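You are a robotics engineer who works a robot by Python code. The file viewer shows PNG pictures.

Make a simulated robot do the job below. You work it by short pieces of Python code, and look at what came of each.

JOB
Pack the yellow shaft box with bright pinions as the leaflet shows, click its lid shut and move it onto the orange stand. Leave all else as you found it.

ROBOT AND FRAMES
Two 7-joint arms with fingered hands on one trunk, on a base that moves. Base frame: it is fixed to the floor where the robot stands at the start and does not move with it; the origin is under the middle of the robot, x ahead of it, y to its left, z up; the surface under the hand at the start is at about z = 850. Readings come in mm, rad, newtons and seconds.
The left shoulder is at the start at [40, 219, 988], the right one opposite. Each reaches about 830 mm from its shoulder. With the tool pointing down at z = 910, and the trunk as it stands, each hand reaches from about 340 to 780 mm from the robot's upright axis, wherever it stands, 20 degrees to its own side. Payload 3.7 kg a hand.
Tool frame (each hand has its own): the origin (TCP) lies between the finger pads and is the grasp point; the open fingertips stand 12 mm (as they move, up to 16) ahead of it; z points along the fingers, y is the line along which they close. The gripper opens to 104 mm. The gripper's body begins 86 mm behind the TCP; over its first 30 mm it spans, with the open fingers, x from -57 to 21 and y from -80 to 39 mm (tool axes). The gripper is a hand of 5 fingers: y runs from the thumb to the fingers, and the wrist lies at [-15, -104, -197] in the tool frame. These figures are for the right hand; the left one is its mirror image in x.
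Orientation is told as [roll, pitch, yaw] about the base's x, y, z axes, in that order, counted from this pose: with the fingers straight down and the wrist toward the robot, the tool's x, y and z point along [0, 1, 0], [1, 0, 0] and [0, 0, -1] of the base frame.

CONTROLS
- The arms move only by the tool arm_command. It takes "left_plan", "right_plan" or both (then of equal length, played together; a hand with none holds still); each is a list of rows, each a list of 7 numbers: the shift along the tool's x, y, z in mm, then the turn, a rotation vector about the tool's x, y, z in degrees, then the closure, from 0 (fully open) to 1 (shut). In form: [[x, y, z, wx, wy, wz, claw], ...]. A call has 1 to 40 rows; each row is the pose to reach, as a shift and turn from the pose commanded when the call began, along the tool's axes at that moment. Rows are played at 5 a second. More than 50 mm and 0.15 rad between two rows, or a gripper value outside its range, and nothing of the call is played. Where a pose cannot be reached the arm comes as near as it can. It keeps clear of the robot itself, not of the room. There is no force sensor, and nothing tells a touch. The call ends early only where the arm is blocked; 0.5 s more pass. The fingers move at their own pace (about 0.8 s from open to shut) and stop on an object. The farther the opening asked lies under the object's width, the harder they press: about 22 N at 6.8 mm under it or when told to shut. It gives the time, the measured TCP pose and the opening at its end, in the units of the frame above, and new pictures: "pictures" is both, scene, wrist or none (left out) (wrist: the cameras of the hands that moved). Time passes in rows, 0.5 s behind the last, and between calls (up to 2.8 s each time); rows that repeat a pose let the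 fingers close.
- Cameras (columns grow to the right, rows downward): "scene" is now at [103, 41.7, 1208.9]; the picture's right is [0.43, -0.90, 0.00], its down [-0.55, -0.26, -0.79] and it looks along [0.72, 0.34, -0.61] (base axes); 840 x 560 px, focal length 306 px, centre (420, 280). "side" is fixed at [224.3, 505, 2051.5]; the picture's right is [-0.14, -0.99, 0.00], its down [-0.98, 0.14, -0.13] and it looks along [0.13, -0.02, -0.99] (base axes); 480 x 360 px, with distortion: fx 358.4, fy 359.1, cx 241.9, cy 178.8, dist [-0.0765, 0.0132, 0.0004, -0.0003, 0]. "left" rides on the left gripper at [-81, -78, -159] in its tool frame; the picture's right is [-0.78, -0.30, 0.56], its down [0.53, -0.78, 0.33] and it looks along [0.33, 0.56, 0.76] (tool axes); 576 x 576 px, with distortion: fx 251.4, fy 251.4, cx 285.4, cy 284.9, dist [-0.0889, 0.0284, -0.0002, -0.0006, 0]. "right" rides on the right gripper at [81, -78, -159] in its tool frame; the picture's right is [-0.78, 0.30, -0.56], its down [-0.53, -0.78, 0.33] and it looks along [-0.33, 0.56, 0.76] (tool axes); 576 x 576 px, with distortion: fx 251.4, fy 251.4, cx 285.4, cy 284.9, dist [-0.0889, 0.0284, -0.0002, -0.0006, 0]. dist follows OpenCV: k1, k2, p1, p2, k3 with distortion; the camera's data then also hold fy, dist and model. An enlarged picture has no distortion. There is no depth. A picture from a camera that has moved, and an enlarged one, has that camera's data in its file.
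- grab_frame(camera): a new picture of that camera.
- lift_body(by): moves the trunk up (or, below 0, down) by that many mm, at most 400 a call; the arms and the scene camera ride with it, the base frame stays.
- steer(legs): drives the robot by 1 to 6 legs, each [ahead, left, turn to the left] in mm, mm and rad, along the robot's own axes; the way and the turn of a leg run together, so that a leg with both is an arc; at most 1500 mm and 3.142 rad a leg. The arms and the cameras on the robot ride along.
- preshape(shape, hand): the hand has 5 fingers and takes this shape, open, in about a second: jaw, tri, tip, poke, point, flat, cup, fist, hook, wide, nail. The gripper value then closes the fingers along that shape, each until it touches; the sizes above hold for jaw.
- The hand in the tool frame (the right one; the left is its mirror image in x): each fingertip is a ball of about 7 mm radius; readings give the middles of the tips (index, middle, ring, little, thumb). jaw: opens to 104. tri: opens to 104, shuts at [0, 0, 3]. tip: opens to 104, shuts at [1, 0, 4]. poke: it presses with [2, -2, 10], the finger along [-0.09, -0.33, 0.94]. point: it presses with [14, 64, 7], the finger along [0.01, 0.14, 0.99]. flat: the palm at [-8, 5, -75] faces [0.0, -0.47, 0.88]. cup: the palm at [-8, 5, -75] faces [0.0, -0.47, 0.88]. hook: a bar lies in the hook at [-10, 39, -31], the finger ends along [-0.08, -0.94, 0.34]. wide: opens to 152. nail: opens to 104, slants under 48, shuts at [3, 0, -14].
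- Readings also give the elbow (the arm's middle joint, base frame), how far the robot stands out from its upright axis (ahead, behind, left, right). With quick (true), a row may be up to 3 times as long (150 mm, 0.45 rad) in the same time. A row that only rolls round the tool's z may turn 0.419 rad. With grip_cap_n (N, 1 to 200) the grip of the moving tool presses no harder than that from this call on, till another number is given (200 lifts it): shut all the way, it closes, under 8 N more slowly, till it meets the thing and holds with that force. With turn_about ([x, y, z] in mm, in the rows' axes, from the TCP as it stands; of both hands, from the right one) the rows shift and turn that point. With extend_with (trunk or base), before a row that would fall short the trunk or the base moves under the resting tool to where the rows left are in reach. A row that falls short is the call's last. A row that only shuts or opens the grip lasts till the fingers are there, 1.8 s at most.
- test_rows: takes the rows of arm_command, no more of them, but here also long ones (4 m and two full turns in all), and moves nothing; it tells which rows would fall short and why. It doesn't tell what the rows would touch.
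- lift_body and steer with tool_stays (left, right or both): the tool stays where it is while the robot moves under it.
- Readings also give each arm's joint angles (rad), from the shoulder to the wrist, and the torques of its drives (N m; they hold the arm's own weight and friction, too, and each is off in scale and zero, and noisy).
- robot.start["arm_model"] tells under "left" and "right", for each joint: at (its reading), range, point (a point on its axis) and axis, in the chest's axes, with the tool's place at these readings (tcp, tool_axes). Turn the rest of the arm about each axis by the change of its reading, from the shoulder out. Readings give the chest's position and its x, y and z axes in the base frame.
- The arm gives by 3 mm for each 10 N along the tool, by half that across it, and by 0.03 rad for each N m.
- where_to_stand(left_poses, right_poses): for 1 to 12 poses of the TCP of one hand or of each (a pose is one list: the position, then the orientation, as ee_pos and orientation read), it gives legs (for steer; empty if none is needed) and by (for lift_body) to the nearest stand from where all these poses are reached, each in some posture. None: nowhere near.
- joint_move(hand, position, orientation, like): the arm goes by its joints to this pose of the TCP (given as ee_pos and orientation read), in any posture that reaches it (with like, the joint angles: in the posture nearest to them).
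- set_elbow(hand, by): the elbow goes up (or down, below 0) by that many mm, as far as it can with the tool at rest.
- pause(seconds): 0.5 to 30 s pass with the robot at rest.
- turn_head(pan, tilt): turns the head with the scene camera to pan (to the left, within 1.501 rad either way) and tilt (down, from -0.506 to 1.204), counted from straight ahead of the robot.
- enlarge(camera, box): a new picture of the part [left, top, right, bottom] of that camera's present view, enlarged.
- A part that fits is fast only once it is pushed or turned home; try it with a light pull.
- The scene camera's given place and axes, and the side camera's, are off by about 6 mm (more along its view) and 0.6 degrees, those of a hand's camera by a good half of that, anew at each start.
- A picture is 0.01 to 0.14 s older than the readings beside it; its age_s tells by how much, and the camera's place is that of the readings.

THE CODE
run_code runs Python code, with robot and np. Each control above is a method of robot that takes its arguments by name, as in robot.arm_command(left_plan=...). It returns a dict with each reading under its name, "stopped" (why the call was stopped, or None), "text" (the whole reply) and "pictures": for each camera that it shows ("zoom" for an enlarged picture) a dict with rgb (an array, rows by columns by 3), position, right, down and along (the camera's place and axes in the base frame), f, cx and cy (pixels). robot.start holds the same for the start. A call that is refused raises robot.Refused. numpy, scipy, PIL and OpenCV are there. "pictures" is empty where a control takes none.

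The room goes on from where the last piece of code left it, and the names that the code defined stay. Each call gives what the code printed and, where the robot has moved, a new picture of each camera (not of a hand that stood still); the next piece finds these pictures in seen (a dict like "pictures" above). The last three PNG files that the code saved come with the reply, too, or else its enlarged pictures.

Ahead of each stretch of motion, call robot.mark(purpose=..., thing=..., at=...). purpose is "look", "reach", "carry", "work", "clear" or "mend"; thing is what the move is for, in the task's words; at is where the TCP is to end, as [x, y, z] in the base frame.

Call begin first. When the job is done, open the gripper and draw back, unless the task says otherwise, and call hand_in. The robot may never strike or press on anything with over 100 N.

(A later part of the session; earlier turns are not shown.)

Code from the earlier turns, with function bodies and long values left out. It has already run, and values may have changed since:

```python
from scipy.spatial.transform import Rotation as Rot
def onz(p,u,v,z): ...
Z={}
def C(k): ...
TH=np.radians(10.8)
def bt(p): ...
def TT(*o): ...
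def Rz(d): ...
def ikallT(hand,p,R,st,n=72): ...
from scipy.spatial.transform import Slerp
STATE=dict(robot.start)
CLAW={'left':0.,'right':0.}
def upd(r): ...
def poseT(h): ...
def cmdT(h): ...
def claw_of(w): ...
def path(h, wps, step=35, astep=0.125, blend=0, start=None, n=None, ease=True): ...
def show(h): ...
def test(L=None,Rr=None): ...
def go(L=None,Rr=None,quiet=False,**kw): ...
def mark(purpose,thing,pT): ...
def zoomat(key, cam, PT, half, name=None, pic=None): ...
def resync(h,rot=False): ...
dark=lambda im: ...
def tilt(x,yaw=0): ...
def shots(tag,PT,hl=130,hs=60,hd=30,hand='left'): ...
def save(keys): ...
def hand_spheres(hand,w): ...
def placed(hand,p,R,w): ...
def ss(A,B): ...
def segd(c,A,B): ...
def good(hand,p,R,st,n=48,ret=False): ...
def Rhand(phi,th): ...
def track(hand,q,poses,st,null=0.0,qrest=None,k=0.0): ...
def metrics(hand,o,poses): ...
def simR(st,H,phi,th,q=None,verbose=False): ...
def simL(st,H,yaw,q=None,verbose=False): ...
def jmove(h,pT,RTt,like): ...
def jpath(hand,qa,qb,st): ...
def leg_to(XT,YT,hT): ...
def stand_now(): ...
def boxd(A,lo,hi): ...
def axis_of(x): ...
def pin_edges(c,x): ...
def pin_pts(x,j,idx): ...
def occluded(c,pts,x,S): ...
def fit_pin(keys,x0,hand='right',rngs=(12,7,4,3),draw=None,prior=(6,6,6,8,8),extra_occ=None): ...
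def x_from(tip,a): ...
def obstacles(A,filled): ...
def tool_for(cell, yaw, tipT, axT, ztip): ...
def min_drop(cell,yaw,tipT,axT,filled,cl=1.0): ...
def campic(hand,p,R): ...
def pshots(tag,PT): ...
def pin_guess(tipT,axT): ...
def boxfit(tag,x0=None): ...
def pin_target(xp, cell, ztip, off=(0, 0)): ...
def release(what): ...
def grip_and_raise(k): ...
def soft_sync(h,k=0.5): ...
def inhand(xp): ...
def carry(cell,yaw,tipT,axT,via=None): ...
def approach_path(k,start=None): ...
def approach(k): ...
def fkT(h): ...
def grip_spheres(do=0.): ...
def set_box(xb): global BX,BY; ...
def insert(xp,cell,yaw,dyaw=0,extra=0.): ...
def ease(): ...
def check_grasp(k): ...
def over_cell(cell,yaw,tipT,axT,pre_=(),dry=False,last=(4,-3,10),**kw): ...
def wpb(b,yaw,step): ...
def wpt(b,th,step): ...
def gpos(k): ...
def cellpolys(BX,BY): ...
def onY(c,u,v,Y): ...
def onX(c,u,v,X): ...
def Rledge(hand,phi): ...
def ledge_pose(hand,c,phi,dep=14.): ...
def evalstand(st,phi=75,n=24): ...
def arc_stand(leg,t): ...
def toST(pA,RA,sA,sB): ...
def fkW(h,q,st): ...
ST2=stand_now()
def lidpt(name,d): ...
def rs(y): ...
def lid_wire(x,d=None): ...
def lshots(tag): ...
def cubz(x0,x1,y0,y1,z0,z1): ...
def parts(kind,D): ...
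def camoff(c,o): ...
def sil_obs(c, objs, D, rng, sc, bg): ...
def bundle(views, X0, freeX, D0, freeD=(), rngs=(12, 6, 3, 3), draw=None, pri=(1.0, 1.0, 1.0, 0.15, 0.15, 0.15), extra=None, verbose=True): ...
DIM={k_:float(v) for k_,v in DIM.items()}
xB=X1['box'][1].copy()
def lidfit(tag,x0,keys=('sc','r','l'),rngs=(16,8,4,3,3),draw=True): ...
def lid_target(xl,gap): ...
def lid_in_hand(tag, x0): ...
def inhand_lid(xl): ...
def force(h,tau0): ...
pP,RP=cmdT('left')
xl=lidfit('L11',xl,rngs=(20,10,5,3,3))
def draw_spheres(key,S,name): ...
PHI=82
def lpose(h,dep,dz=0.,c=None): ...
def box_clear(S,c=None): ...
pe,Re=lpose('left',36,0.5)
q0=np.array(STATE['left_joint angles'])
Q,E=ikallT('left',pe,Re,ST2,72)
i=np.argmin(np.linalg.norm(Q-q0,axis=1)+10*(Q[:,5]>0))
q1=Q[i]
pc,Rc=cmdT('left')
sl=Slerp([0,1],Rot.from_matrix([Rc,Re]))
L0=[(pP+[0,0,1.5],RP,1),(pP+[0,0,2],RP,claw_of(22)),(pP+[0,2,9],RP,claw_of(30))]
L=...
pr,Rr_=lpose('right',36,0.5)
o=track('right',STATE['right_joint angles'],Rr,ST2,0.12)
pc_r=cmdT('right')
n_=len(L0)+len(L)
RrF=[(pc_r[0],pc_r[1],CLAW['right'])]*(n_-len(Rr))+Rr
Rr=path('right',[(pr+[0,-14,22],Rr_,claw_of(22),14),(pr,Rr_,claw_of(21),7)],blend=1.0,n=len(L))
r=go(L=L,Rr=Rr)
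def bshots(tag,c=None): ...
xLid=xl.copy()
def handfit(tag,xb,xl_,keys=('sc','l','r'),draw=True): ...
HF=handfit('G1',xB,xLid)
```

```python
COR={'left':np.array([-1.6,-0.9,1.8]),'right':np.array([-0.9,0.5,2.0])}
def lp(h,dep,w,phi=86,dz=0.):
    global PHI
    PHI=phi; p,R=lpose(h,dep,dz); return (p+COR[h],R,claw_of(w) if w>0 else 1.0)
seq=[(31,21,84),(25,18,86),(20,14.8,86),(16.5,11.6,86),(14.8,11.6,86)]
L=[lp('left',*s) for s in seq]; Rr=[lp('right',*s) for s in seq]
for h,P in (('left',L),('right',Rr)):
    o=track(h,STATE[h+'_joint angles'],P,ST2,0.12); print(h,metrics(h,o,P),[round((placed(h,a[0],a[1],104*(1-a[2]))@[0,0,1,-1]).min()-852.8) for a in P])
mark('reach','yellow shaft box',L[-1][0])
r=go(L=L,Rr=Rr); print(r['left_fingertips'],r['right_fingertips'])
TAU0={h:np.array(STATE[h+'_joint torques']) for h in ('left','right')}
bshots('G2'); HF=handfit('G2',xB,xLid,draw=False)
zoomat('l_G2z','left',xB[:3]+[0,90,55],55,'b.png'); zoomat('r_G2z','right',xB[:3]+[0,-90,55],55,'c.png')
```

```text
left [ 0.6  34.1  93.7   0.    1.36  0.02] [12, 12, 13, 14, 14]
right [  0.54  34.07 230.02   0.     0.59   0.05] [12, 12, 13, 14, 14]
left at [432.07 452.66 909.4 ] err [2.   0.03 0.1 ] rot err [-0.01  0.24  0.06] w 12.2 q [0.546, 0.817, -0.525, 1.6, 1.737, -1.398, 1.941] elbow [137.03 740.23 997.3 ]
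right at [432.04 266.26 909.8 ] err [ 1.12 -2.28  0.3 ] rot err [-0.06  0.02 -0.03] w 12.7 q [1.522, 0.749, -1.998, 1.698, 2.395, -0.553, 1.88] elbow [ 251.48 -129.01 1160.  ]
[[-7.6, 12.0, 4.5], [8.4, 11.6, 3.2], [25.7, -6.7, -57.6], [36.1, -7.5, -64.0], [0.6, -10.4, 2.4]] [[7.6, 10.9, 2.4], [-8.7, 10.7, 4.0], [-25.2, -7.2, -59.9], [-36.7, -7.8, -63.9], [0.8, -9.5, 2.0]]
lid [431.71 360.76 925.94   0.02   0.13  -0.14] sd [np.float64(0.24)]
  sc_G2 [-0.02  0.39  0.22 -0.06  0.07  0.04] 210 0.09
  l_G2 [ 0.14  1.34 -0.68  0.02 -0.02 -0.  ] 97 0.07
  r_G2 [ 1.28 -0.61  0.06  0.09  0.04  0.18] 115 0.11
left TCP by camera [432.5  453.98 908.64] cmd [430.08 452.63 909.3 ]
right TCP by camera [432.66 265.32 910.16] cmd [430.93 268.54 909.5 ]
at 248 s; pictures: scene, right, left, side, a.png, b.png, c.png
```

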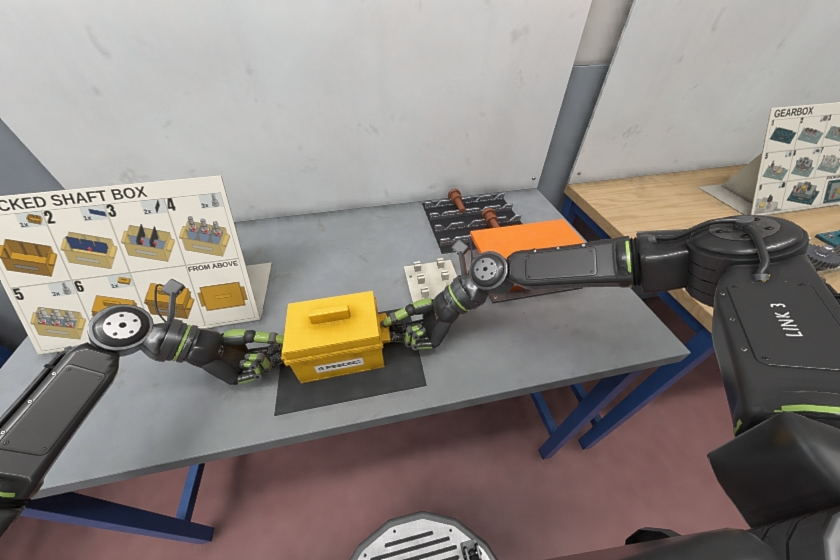

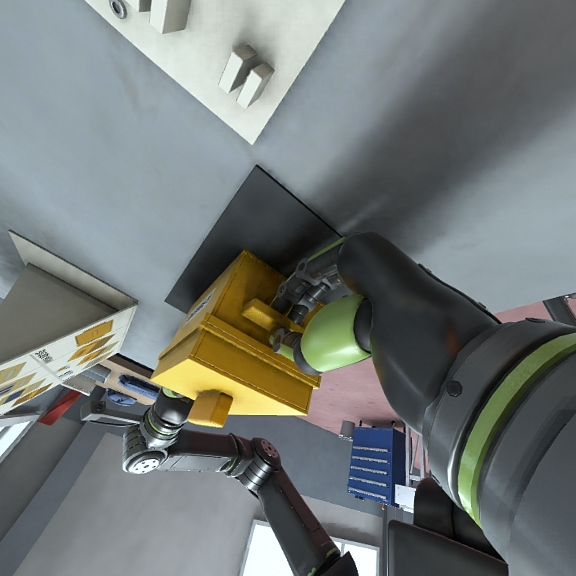

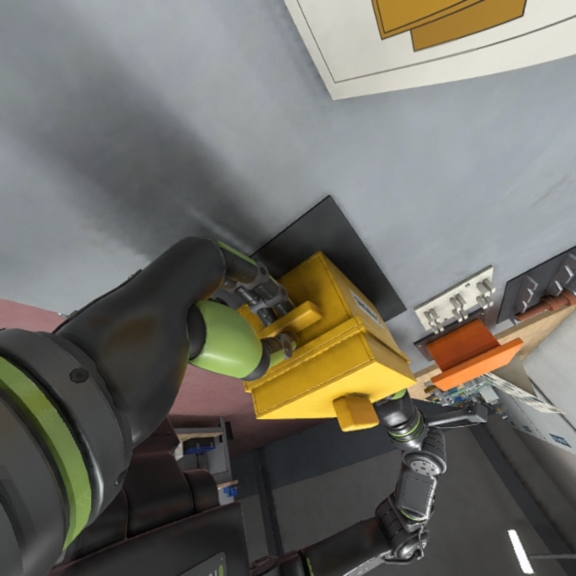

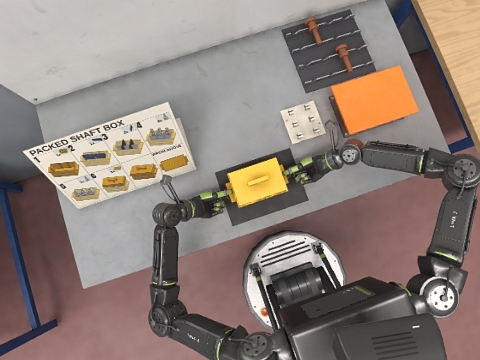

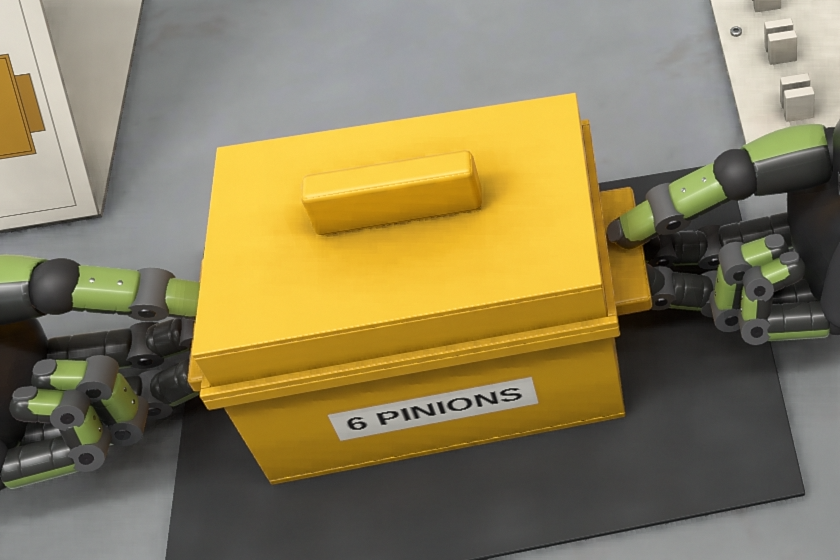

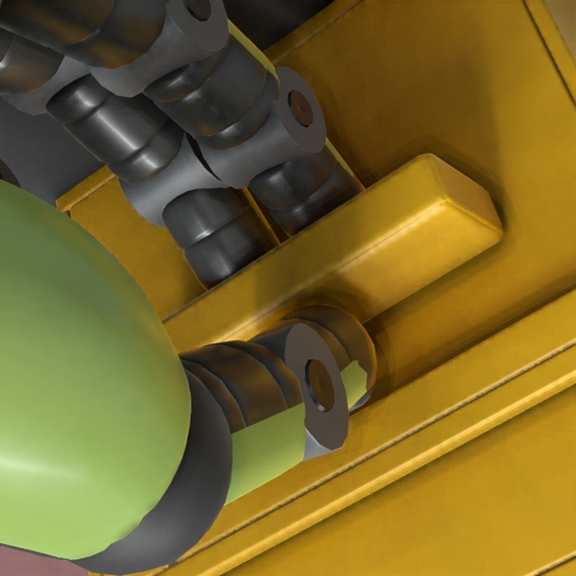

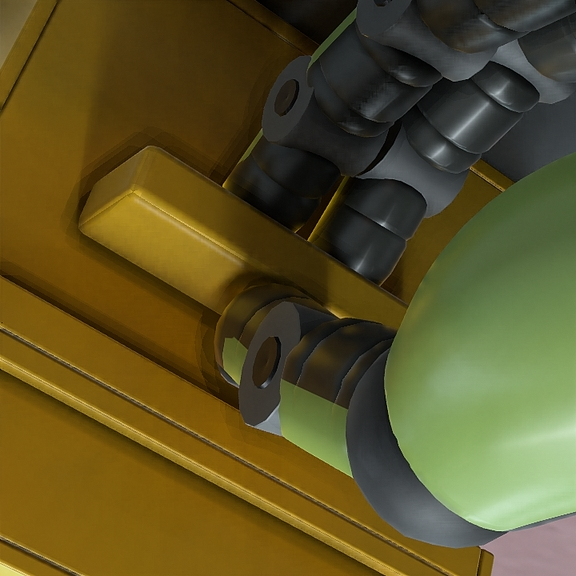

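```python
L=[lp('left',14.8,11.6)]*2+[lp('left',14.8,0)]
Rr=[lp('right',14.8,15.2,dz=-0.8),lp('right',14.8,15.2,dz=-0.8),lp('right',14.8,0,dz=-0.8)]
r=go(L=L,Rr=Rr,grip_cap_n=200); print(r['left_fingertips'],r['right_fingertips'],force('left',TAU0['left']),force('right',TAU0['right']))
bshots('G3'); HF=handfit('G3',xB,xLid,draw=False)
dl=HF['left'][1]-xB[1]-DIM['b']/2; dr=xB[1]-DIM['b']/2-HF['right'][1]; print('depths',dl,dr)
assert dl<16.8 and dr<16.8
GL,GR=cmdT('left'),cmdT('right')
mark('carry','yellow shaft box',[565,-96+92,996])
r=go(L=[(GL[0]+[0,0,z],GL[1],1) for z in (3,8,14,20,24)],Rr=[(GR[0]+[0,0,z],GR[1],1) for z in (3,8,14,20,24)])
print(r['left_fingertips'],r['right_fingertips'],force('left',TAU0['left']),force('right',TAU0['right']))
bshots('G4',xB+[0,0,15,0,0,0])
```

```text
left at [432.03 452.97 909.  ] err [ 1.96  0.34 -0.3 ] rot err [-0.13  0.28 -0.11] w 5.2 q [0.545, 0.817, -0.525, 1.604, 1.737, -1.396, 1.943] elbow [138.32 734.19 994.6 ]
right at [433.69 268.49 906.1 ] err [ 2.76 -0.05 -2.6 ] rot err [-0.06 -0.06 -0.03] w 6.1 q [1.52, 0.744, -2.0, 1.695, 2.391, -0.548, 1.881] elbow [ 254.99 -128.76 1157.5 ]
[[-8.4, 9.6, 4.3], [6.1, 10.6, 4.4], [25.1, -7.2, -61.9], [35.7, -8.3, -66.9], [0.1, -9.2, 2.0]] [[6.8, 7.7, 4.3], [-15.0, 7.5, 4.4], [-25.0, -6.9, -61.4], [-36.3, -8.4, -66.2], [-1.7, -11.1, 2.6]] [ 0.1  2.  -0.2] [-3.3 -5.3  6.4]
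lid [431.71 360.76 925.91   0.02   0.13  -0.14] sd [np.float64(0.24)]
  sc_G3 [ 0.17 -0.02  0.16 -0.05  0.07  0.1 ] 210 0.09
  l_G3 [-0.14  0.6  -1.45  0.06  0.11 -0.05] 95 0.08
  r_G3 [1.15 0.8  0.55 0.1  0.16 0.06] 118 0.09
left TCP by camera [431.71 453.79 907.49] cmd [430.08 452.63 909.3 ]
right TCP by camera [434.59 269.18 907.17] cmd [430.93 268.54 908.7 ]
depths 15.06391319334385 13.65331034199528
left at [432.17 453.15 933.2 ] err [ 2.09  0.52 -0.1 ] rot err [ 0.17 -0.03 -0.06] w 5.7 q [0.571, 0.84, -0.51, 1.651, 1.752, -1.415, 1.997] elbow [ 140.57  741.7  1002.1 ]
right at [431.01 268.29 931.3 ] err [ 0.08 -0.25 -1.4 ] rot err [-0.17  0.13  0.14] w 5.1 q [1.587, 0.763, -2.005, 1.744, 2.379, -0.565, 1.944] elbow [ 248.77 -132.56 1174.5 ]
[[-9.4, 13.6, 5.0], [13.8, 11.9, 5.2], [24.3, -3.8, -65.9], [37.2, -4.8, -69.8], [-0.7, -6.0, 2.2]] [[4.6, 10.2, 3.8], [-6.4, 9.6, 3.9], [-24.6, -4.3, -66.2], [-37.0, -5.2, -71.3], [-0.1, -9.6, 2.3]] [-0.2  1.5 12.6] [ 0.8 -4.2 14.2]
at 251 s; pictures: scene, right, left, side, a.png, b.png, c.png
```

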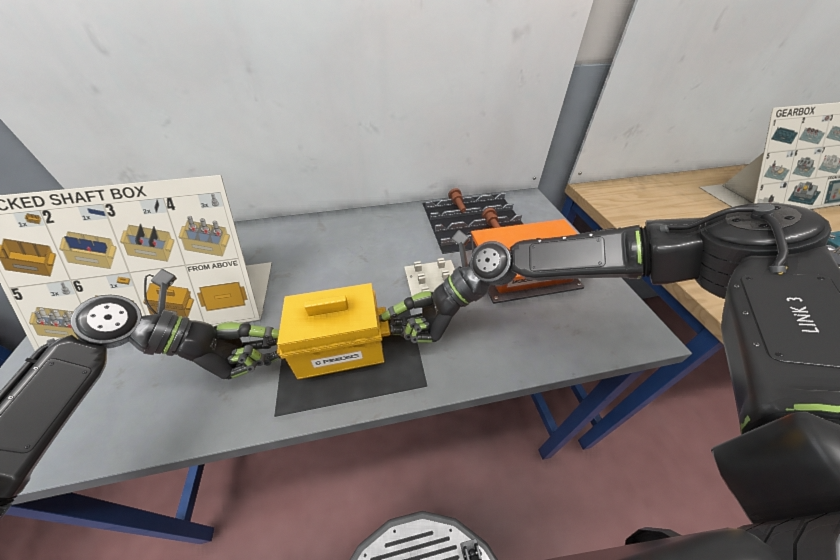

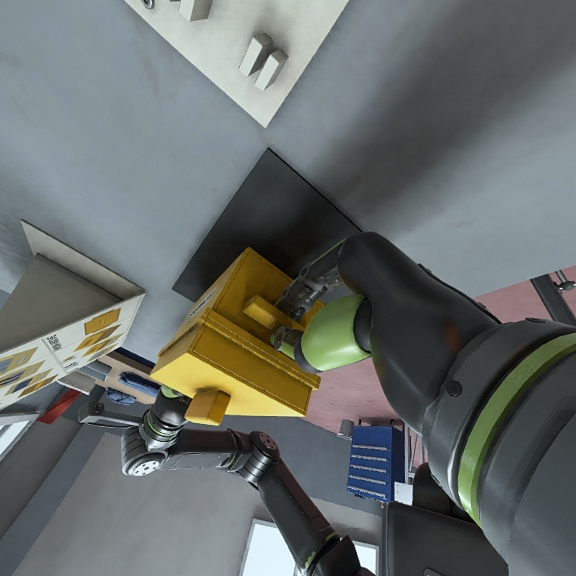

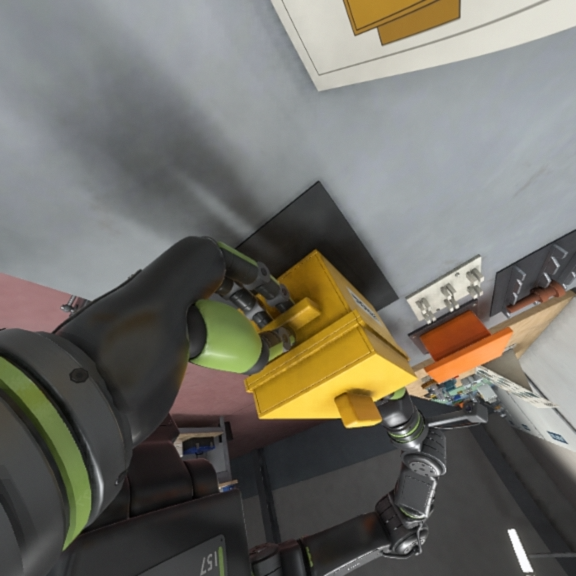

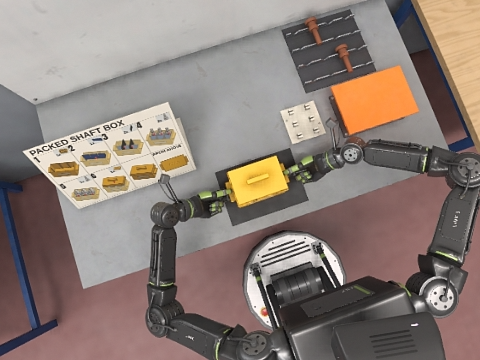

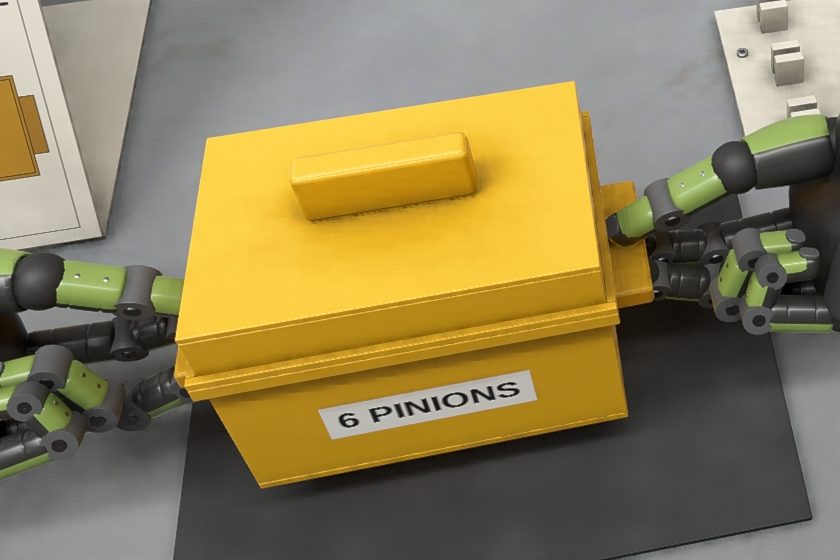

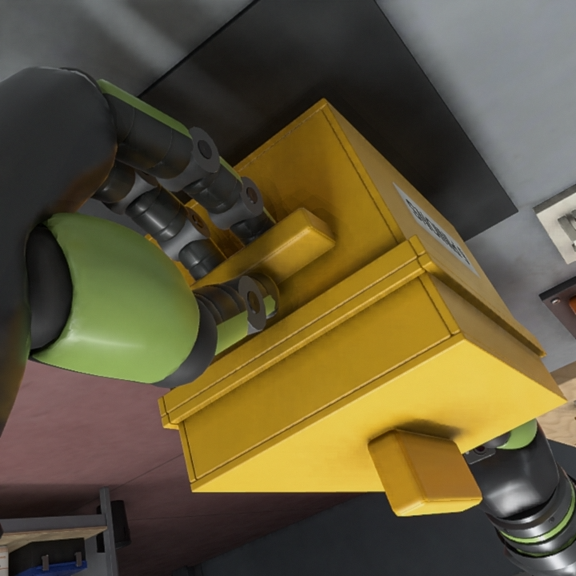

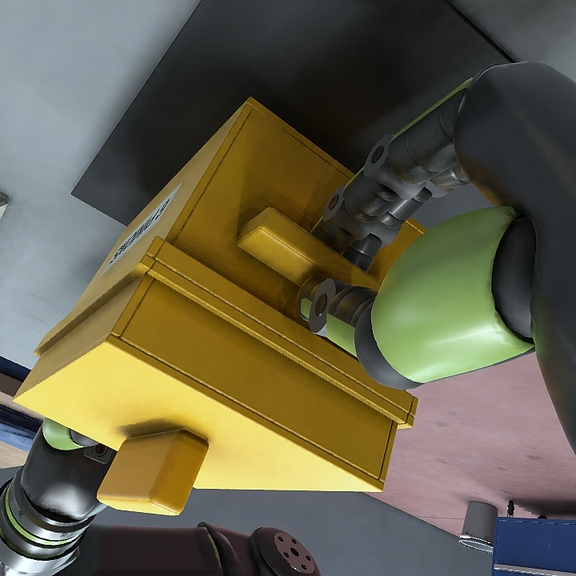

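```python
_parts=parts
def parts(kind,D):
    if kind=='full': return _parts('box',D)+[P+[0,0,73.15] for P in _parts('lid',D)[:2]]
    return _parts(kind,D)
def fullfit(tag,x0,keys=('sc','l','r'),draw=True,rngs=(20,10,5,3,3)):
    X,D,O=bundle({k_+'_'+tag:['f'] for k_ in keys},{'f':('full',x0)},{'f':[0,1,2,3,4,5]},DIM,rngs=rngs,draw={k_+'_'+tag:n+'.png' for k_,n in zip(keys,'abc')} if draw else None,pri=(1.3,1.3,1.3,.2,.2,.2))
    x=X['f'][1]; Rb=Rot.from_rotvec(np.radians(x[3:6])).as_matrix()
    for k_,o in zip(keys,O):
        if k_ in ('l','r'):
            c=C(k_+'_'+tag); h={'l':'left','r':'right'}[k_]; pw=np.array(STATE[h+'_ee_pos']); dR=Rot.from_rotvec(np.radians(o[3:6])).as_matrix()
            p_=bt(np.array(c['position'])+o[:3]+dR@(pw-np.array(c['position']))); R_=poseT(h)[1]
            print(h,'TCP in box',((p_-x[:3])@Rb).round(1),'tips',[((p_+R_@np.array(STATE[h+'_fingertips'][i])-x[:3])@Rb).round(1).tolist() for i in (0,1,4)])
    return x
xF=fullfit('G4',xB+[0,0,20,0,0,0])
ST2=stand_now(); print(ST2)
for B in [(80,-60,0,189),(80,-100,0,189),(60,-100,0,189),(60,-130,0,189),(100,-60,0,189),(40,-100,0,189)]:
    print(B,[round(good(h,np.array([565,-96+s*92,994.]),Rledge(h,86),B),2) for h,s in (('left',1),('right',-1))],round(np.hypot(320-B[0],-279-B[1])-265))
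```

```text
f [430.21 361.02 875.16  -0.43   2.47   0.12] sd [np.float64(1.21), np.float64(1.34), np.float64(1.38), np.float64(0.19), np.float64(0.23), np.float64(0.15)]
  sc_G4 [-0.2   0.13 -0.06  0.   -0.06  0.08] 223 0.14
  l_G4 [ 0.33 -0.59 -0.44  0.04  0.12 -0.03] 107 0.18
  r_G4 [-0.07  0.24  0.66  0.23  0.04  0.04] 127 0.15
left TCP in box [-0.4 91.2 58.3] tips [[9.6, 87.3, 44.8], [-13.7, 87.0, 45.4], [0.0, 88.5, 64.1]]
right TCP in box [ -2.  -92.6  56.7] tips [[3.0, -89.5, 46.5], [-8.0, -89.3, 46.6], [-2.5, -89.7, 66.1]]
(np.float64(-27.29437081482806), np.float64(292.39354870075823), np.float64(0.14349388699872292), np.float64(190.70000000000005))
(80, -60, 0, 189) [np.float64(0.68), np.float64(0.68)] 60
(80, -100, 0, 189) [np.float64(0.68), np.float64(0.68)] 34
(60, -100, 0, 189) [np.float64(0.68), np.float64(0.68)] 51
(60, -130, 0, 189) [np.float64(0.68), np.float64(0.68)] 35
(100, -60, 0, 189) [np.float64(0.68), np.float64(0.68)] 45
(40, -100, 0, 189) [np.float64(0.68), np.float64(0.68)] 67
at 251 s; pictures: a.png, b.png, c.png
```

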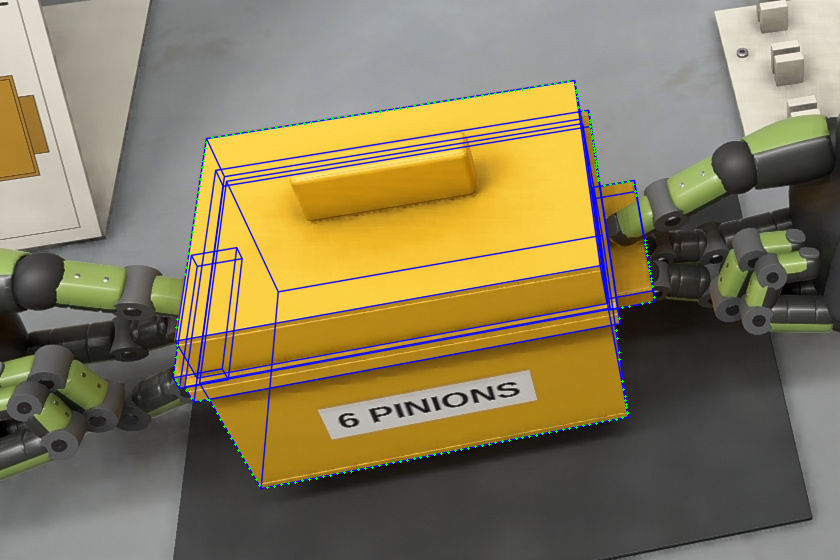

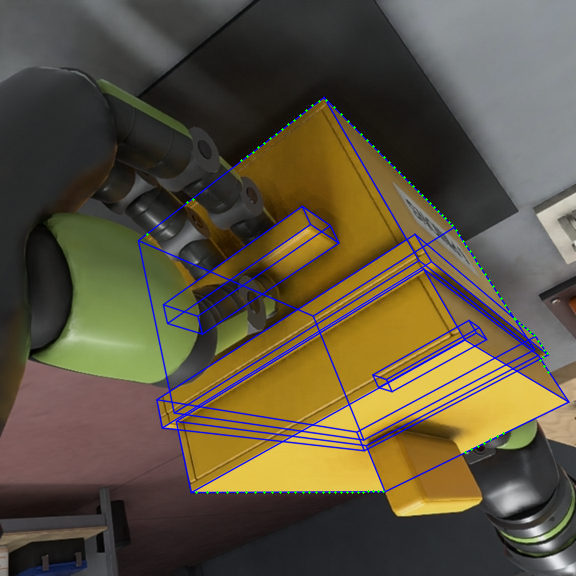

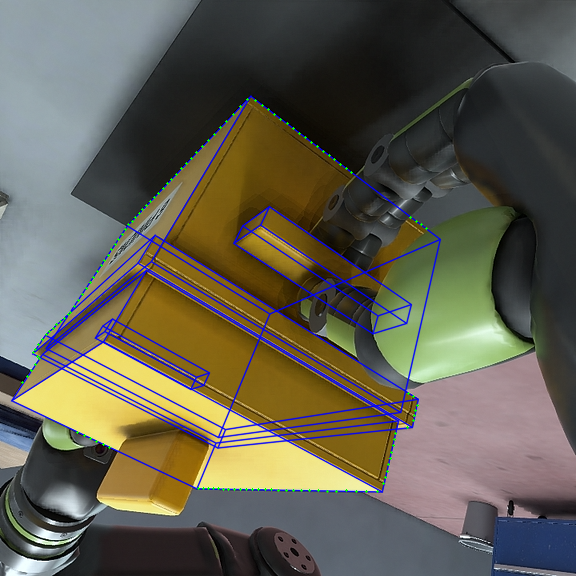

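```python
B=(48,-92,0,189); SC=np.array([564.8,-95.8])
rel=SC-np.array(B[:2]); s_=arc_stand([0,0,0],0) if False else stand_now()
tgt=np.r_[np.array(s_[:2])+rel,966.]; d=tgt-xF[:3]; print(d)
def both(dlist,step=20,n=None):
    (pl,Rl),(pr,Rr_)=cmdT('left'),cmdT('right')
    L=path('left',[(pl+np.array(d_[:3],float),Rl,1,d_[3] if len(d_)>3 else step) for d_ in dlist],blend=1.0,n=n)
    return L,[(a[0]-pl+pr,Rr_,1) for a in L]
L,Rr=both([d*[0.25,0.25,0.55],d],step=17)
for h,P in (('left',L),('right',Rr)):
    o=track(h,STATE[h+'_joint angles'],P,ST2,0.12); print(h,len(P),metrics(h,o,P),'stand',round(min(boxd(placed(h,a[0],a[1],10),[480,-221,850],[649.5,28.5,939.5]) for a in P)),'rack',round(min(boxd(placed(h,a[0],a[1],10),[524,74,850],[648,200,882]) for a in P)))
# leaflet plane clearance for the left hand
nL=np.array([-253.5,0,149.4]); nL/=np.linalg.norm(nL)
print('leaflet',min((((placed('left',a[0],a[1],10)[:,:3]-[549,0,861])@nL)-placed('left',a[0],a[1],10)[:,3]).min() for a in L))
r=go(L=L,Rr=Rr); print(r['left_fingertips'],r['right_fingertips'])
bshots('G5',np.r_[tgt,0,0,0]); xF=fullfit('G5',np.r_[tgt,xF[3:]])
```

```text
[ 59.29 -72.43  90.84]
left 10 [ 0.55 34.09 95.49  0.    1.41  0.05] stand 349 rack 214
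right 10 [  0.5   34.07 259.99   0.     0.58   0.06] stand 92 rack 77
leaflet 83.07077134040871
left at [ 491.97  379.23 1022.6 ] err [ 2.61 -0.97 -1.54] rot err [ 0.23 -0.   -0.18] w 6.8 q [0.909, 0.62, -0.609, 1.527, 1.682, -1.515, 2.218] elbow [ 225.47  687.22 1033.1 ]
right at [ 491.36  195.08 1020.7 ] err [ 1.14 -1.02 -2.84] rot err [-0.11  0.15  0.14] w 5.0 q [1.689, 0.848, -1.871, 1.522, 2.487, -0.948, 1.864] elbow [ 229.16 -153.15 1202.5 ]
[[-7.5, 11.7, 4.3], [10.3, 13.5, 3.7], [24.3, -3.8, -65.9], [37.2, -4.8, -69.8], [1.0, -5.6, 1.8]] [[5.7, 10.6, 3.8], [-8.4, 11.4, 5.5], [-24.6, -4.3, -66.2], [-37.0, -5.2, -71.3], [-1.3, -7.9, 2.1]]
f [493.84 286.87 965.57  -0.16  -1.37   0.28] sd [np.float64(1.29), np.float64(1.06), np.float64(1.0), np.float64(0.17), np.float64(0.21), np.float64(0.15)]
  sc_G5 [-0.16  0.29  0.31 -0.01 -0.04  0.05] 189 0.16
  l_G5 [-0.23 -0.01 -0.05 -0.02  0.04 -0.03] 73 0.1
  r_G5 [ 1.05 -0.26 -0.22  0.17 -0.04 -0.01] 125 0.19
left TCP in box [-0.4 92.3 57.4] tips [[6.8, 88.8, 45.2], [-11.1, 89.7, 43.9], [-1.3, 90.0, 62.8]]
right TCP in box [ -0.5 -92.1  55. ] tips [[4.9, -89.1, 44.0], [-9.2, -87.4, 43.5], [-1.6, -89.5, 62.8]]
at 254 s; pictures: scene, right, left, side, a.png, b.png, c.png
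```

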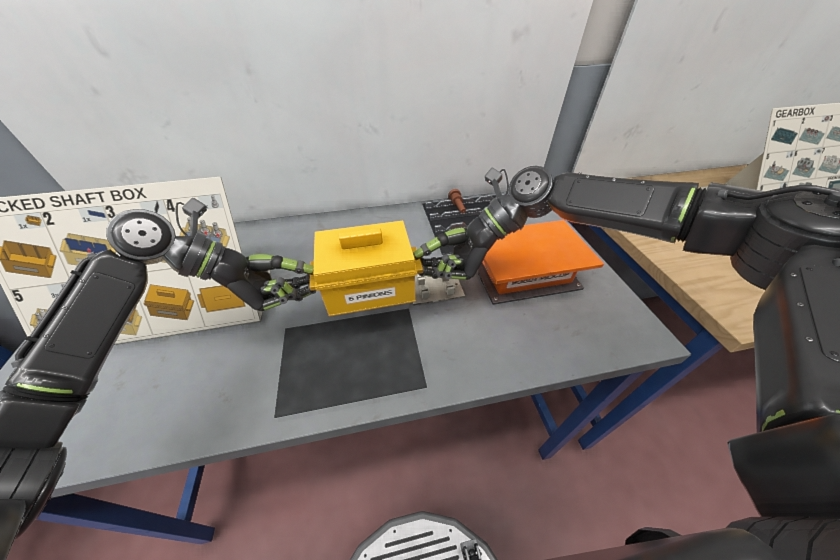

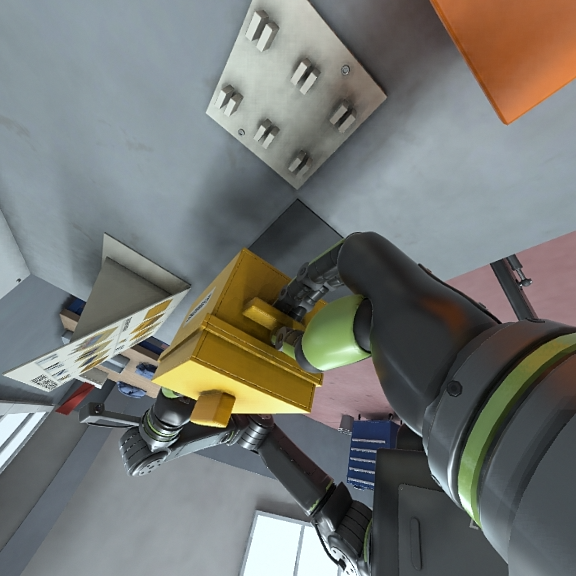

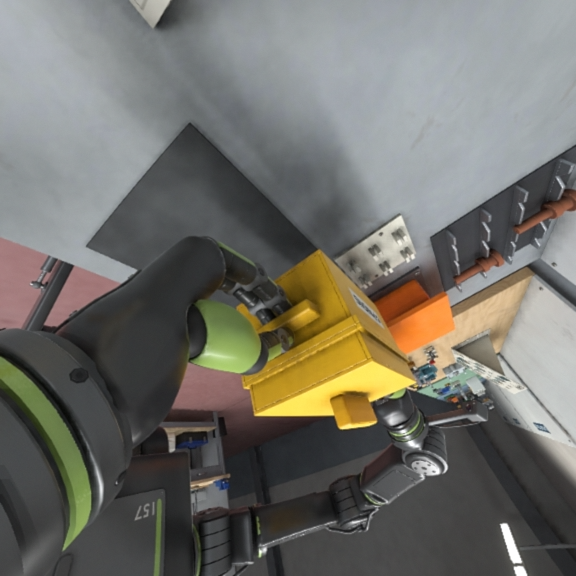

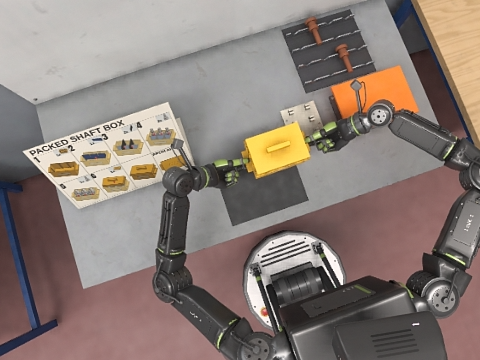

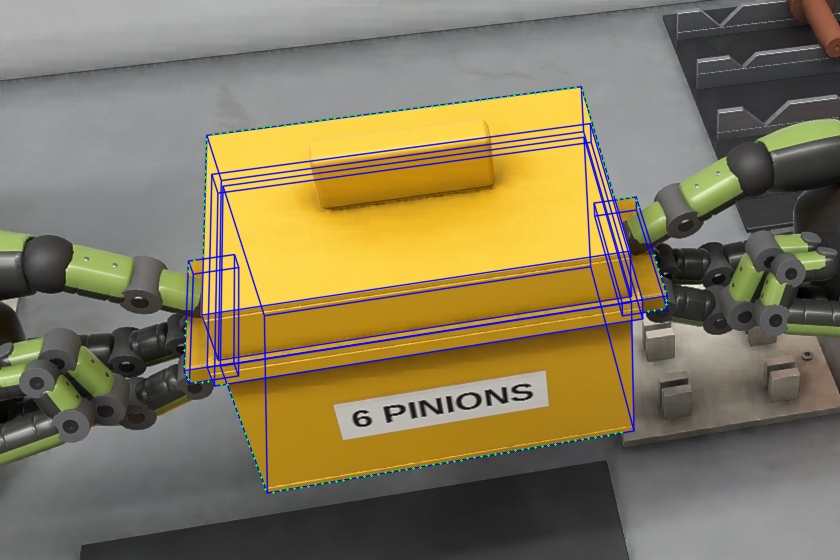

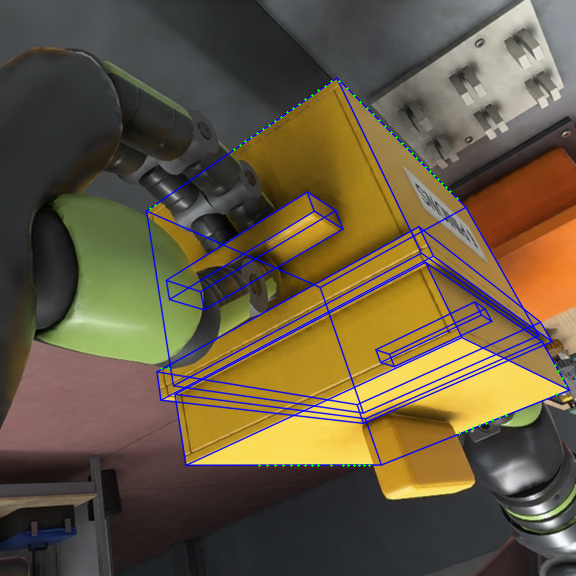

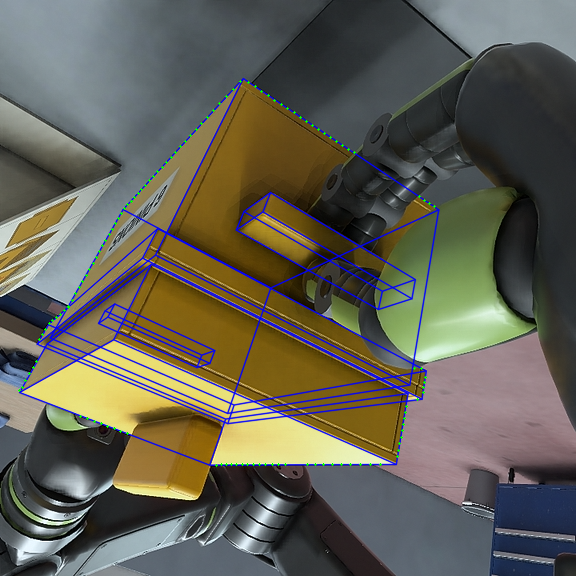

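```python
x0_,y0_,h0_=STATE['robot x, y, heading']; c0=bt([x0_,y0_,0]); dmove=SC-np.array([492.5,286.9])
leg=leg_to(c0[0]+dmove[0],c0[1]+dmove[1],np.degrees(h0_-TH)); leg[2]=0.0; print(leg)
mark('carry','yellow shaft box',[SC[0],SC[1]+92,1022])
r=upd(robot.steer(legs=[leg])); print(r['stopped']); resync('left',True); resync('right',True)
ST3=stand_now(); print(ST3,r['left_fingertips'],r['right_fingertips']); show('left'); show('right')
xg=np.r_[(poseT('left')[0]+poseT('right')[0])/2-[0,0,56],0,0,0]
bshots('G6',xg)
zoomat('sc_S2','scene',(565,-96,940),85,'a.png'); zoomat('sd_S2','side',(565,-96,940),50,'d.png')
```

```text
[71.34132477289721, -382.87987069007426, 0.0]
None
(np.float64(46.228095032100825), np.float64(-94.94400049346484), np.float64(0.02890232797255819), np.float64(194.20000000000005)) [[-8.4, 10.4, 4.3], [4.7, 12.1, 3.9], [24.3, -3.8, -65.9], [37.2, -4.8, -69.8], [-0.5, -6.4, 2.1]] [[9.9, 9.7, 4.1], [-8.3, 10.8, 4.6], [-24.6, -4.3, -66.2], [-37.0, -5.2, -71.3], [-1.3, -8.8, 2.0]]
left at [ 563.71   -7.36 1022.2 ] err [0. 0. 0.] rot err [0. 0. 0.] w 5.4 q [0.909, 0.62, -0.609, 1.525, 1.682, -1.515, 2.218] elbow [ 299.25  301.26 1031.8 ]
right at [ 562.34 -191.16 1021.7 ] err [0. 0. 0.] rot err [0. 0. 0.] w 4.7 q [1.689, 0.85, -1.871, 1.524, 2.487, -0.946, 1.864] elbow [ 301.9  -540.85 1200.4 ]
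at 257 s; pictures: scene, right, left, side, c.png, a.png, d.png
```

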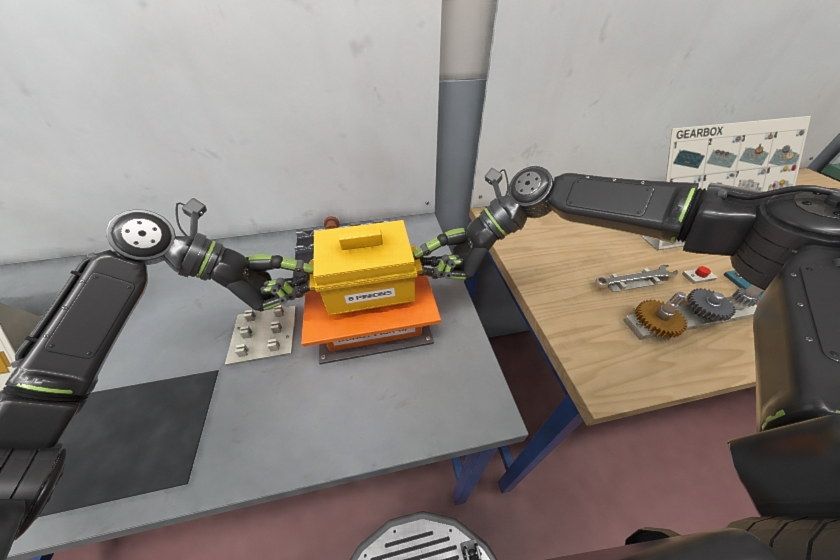

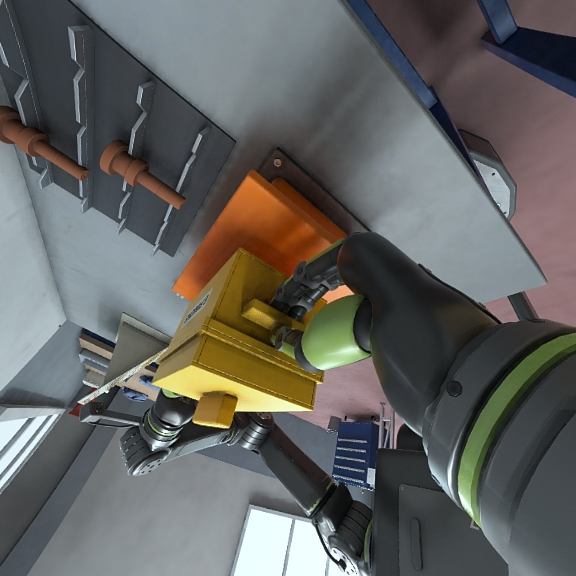

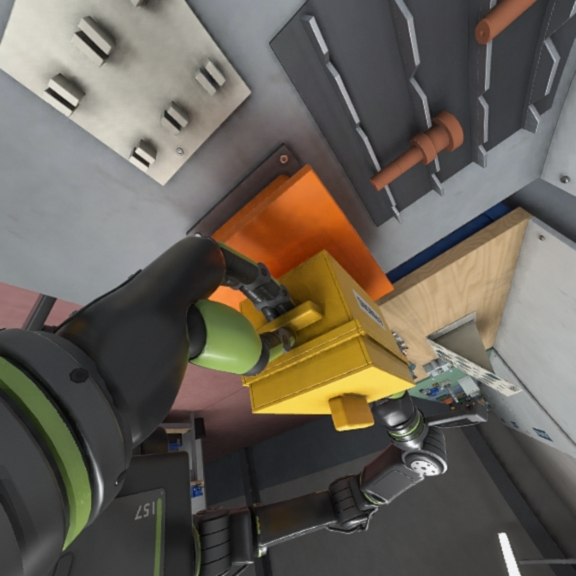

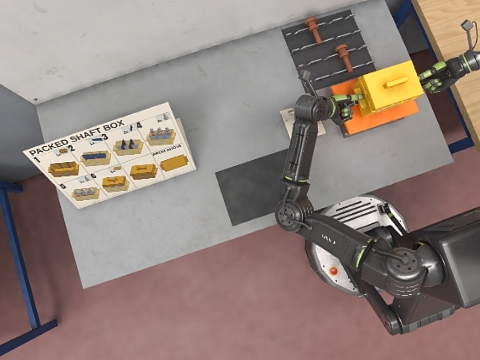

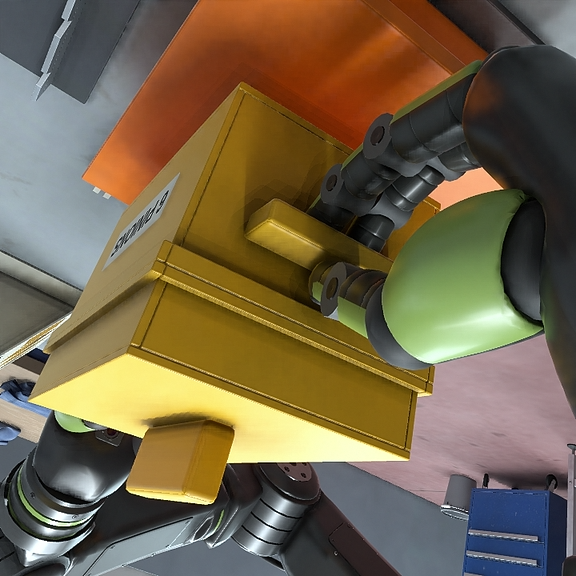

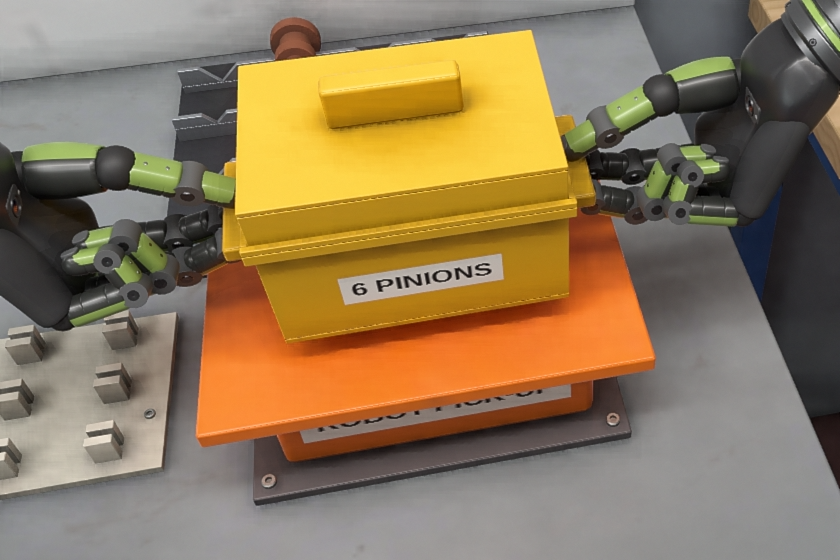

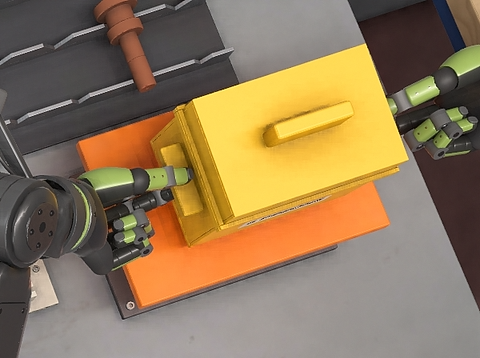

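```python
xF=fullfit('G6',xg,draw=False)
Z['l_S2']=robot.grab_frame(camera='left')['pictures']['left']; Z['r_S2']=robot.grab_frame(camera='right')['pictures']['right']
print('NL',TT(('sc_S2',196,436),('sd_S2',139,307))); print('NR',TT(('sc_S2',656,358),('sd_S2',390,224)))
print('FL',TT(('sd_S2',77,142),('l_S2',309,166))); print('FR',TT(('l_S2',394,289),('r_S2',252,170)))
c=C('sc_S2'); print(bt(onz(c,196,436,939.3)),bt(onz(c,656,358,939.3)))
```

```text
f [567.67 -99.58 964.85  -0.1   -4.1   -0.29] sd [np.float64(1.54), np.float64(1.4), np.float64(1.72), np.float64(0.2), np.float64(0.25), np.float64(0.26)]
  sc_G6 [-0.35 -0.04  0.09  0.    0.1   0.01] 106 0.16
  l_G6 [-0.1  -0.23 -1.11  0.   -0.03 -0.02] 34 0.2
  r_G6 [ 0.59  0.29  0.28  0.15  0.01 -0.04] 78 0.19
left TCP in box [-0.5 91.9 56.5] tips [[7.1, 88.4, 45.3], [-6.1, 88.9, 44.6], [0.4, 89.4, 62.7]]
right TCP in box [  0.  -91.2  57.5] tips [[9.2, -87.8, 46.8], [-9.1, -87.4, 47.0], [-0.6, -88.6, 66.2]]
NL (array([482.28,  30.42, 938.24]), array([1.14, 1.14]))
NR (array([ 479.27, -219.19,  940.61]), array([0.4, 0.4]))
FL (array([651.19,  26.91, 930.35]), array([1.55, 1.55]))
FR (array([ 648.14, -225.77,  936.3 ]), array([0.66, 0.66]))
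[482.63  29.52 939.3 ] [ 480.53 -219.83  939.3 ]
at 257 s; pictures: none, as the robot has not moved
```

```python
(pl,Rl),(pr,Rr_)=cmdT('left'),cmdT('right')
D_=[(-0.5,1,-4),(-1,2.5,-11),(-1.5,3.5,-17),(-1.5,3.5,-21),(-1,3.5,-24),(0,3.5,-26.5),(0.5,3.5,-28.5)]
mark('carry','yellow shaft box',pl+D_[-1])
TAU1={h:np.array(STATE[h+'_joint torques']) for h in ('left','right')}
r=go(L=[(pl+d_,Rl,1) for d_ in D_],Rr=[(pr+d_,Rr_,1) for d_ in D_]); print(r['left_fingertips'],r['right_fingertips'],force('left',TAU1['left']),force('right',TAU1['right']))
xg=np.array([566,-96,939.3,0,0,0]); bshots('G7',xg); xF=fullfit('G7',xg)
```

```text
left at [565.34  -1.97 996.3 ] err [1.14 1.89 2.6 ] rot err [-0.12 -0.34  0.1 ] w 6.1 q [0.859, 0.621, -0.611, 1.506, 1.667, -1.482, 2.157] elbow [ 293.32  297.4  1019.1 ]
right at [ 563.71 -186.64  996.  ] err [0.87 1.02 2.8 ] rot err [ 0.11 -0.01  0.11] w 4.8 q [1.623, 0.833, -1.864, 1.504, 2.478, -0.913, 1.826] elbow [ 305.48 -535.43 1187.4 ]
[[-8.4, 10.4, 4.3], [12.6, 10.5, 4.0], [24.3, -3.8, -65.9], [37.2, -4.8, -69.8], [0.3, -8.1, 2.3]] [[11.6, 8.6, 3.5], [-8.3, 10.0, 4.4], [-24.6, -4.3, -66.2], [-37.0, -5.2, -71.3], [0.5, -9.6, 1.6]] [-0.1 -3.2 -7.1] [ 1.   1.7 -4.9]
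f [563.74 -96.12 940.36  -0.01   0.1    0.51] sd [np.float64(1.54), np.float64(1.51), np.float64(1.9), np.float64(0.21), np.float64(0.28), np.float64(0.25)]
  sc_G7 [-0.05 -0.15  0.03 -0.02  0.01 -0.01] 100 0.13
  l_G7 [-0.31 -0.14 -0.78  0.02 -0.02 -0.04] 29 0.08
  r_G7 [ 0.96  0.35  1.21  0.13  0.02 -0.06] 79 0.18
left TCP in box [ 2.  94.1 55.1] tips [[10.4, 90.5, 44.5], [-10.6, 91.0, 44.3], [1.6, 91.3, 63.0]]
right TCP in box [  0.3 -90.1  57.2] tips [[11.9, -87.3, 48.4], [-8.0, -86.3, 46.9], [0.8, -87.8, 66.7]]
at 259 s; pictures: scene, right, left, side, a.png, b.png, c.png
```

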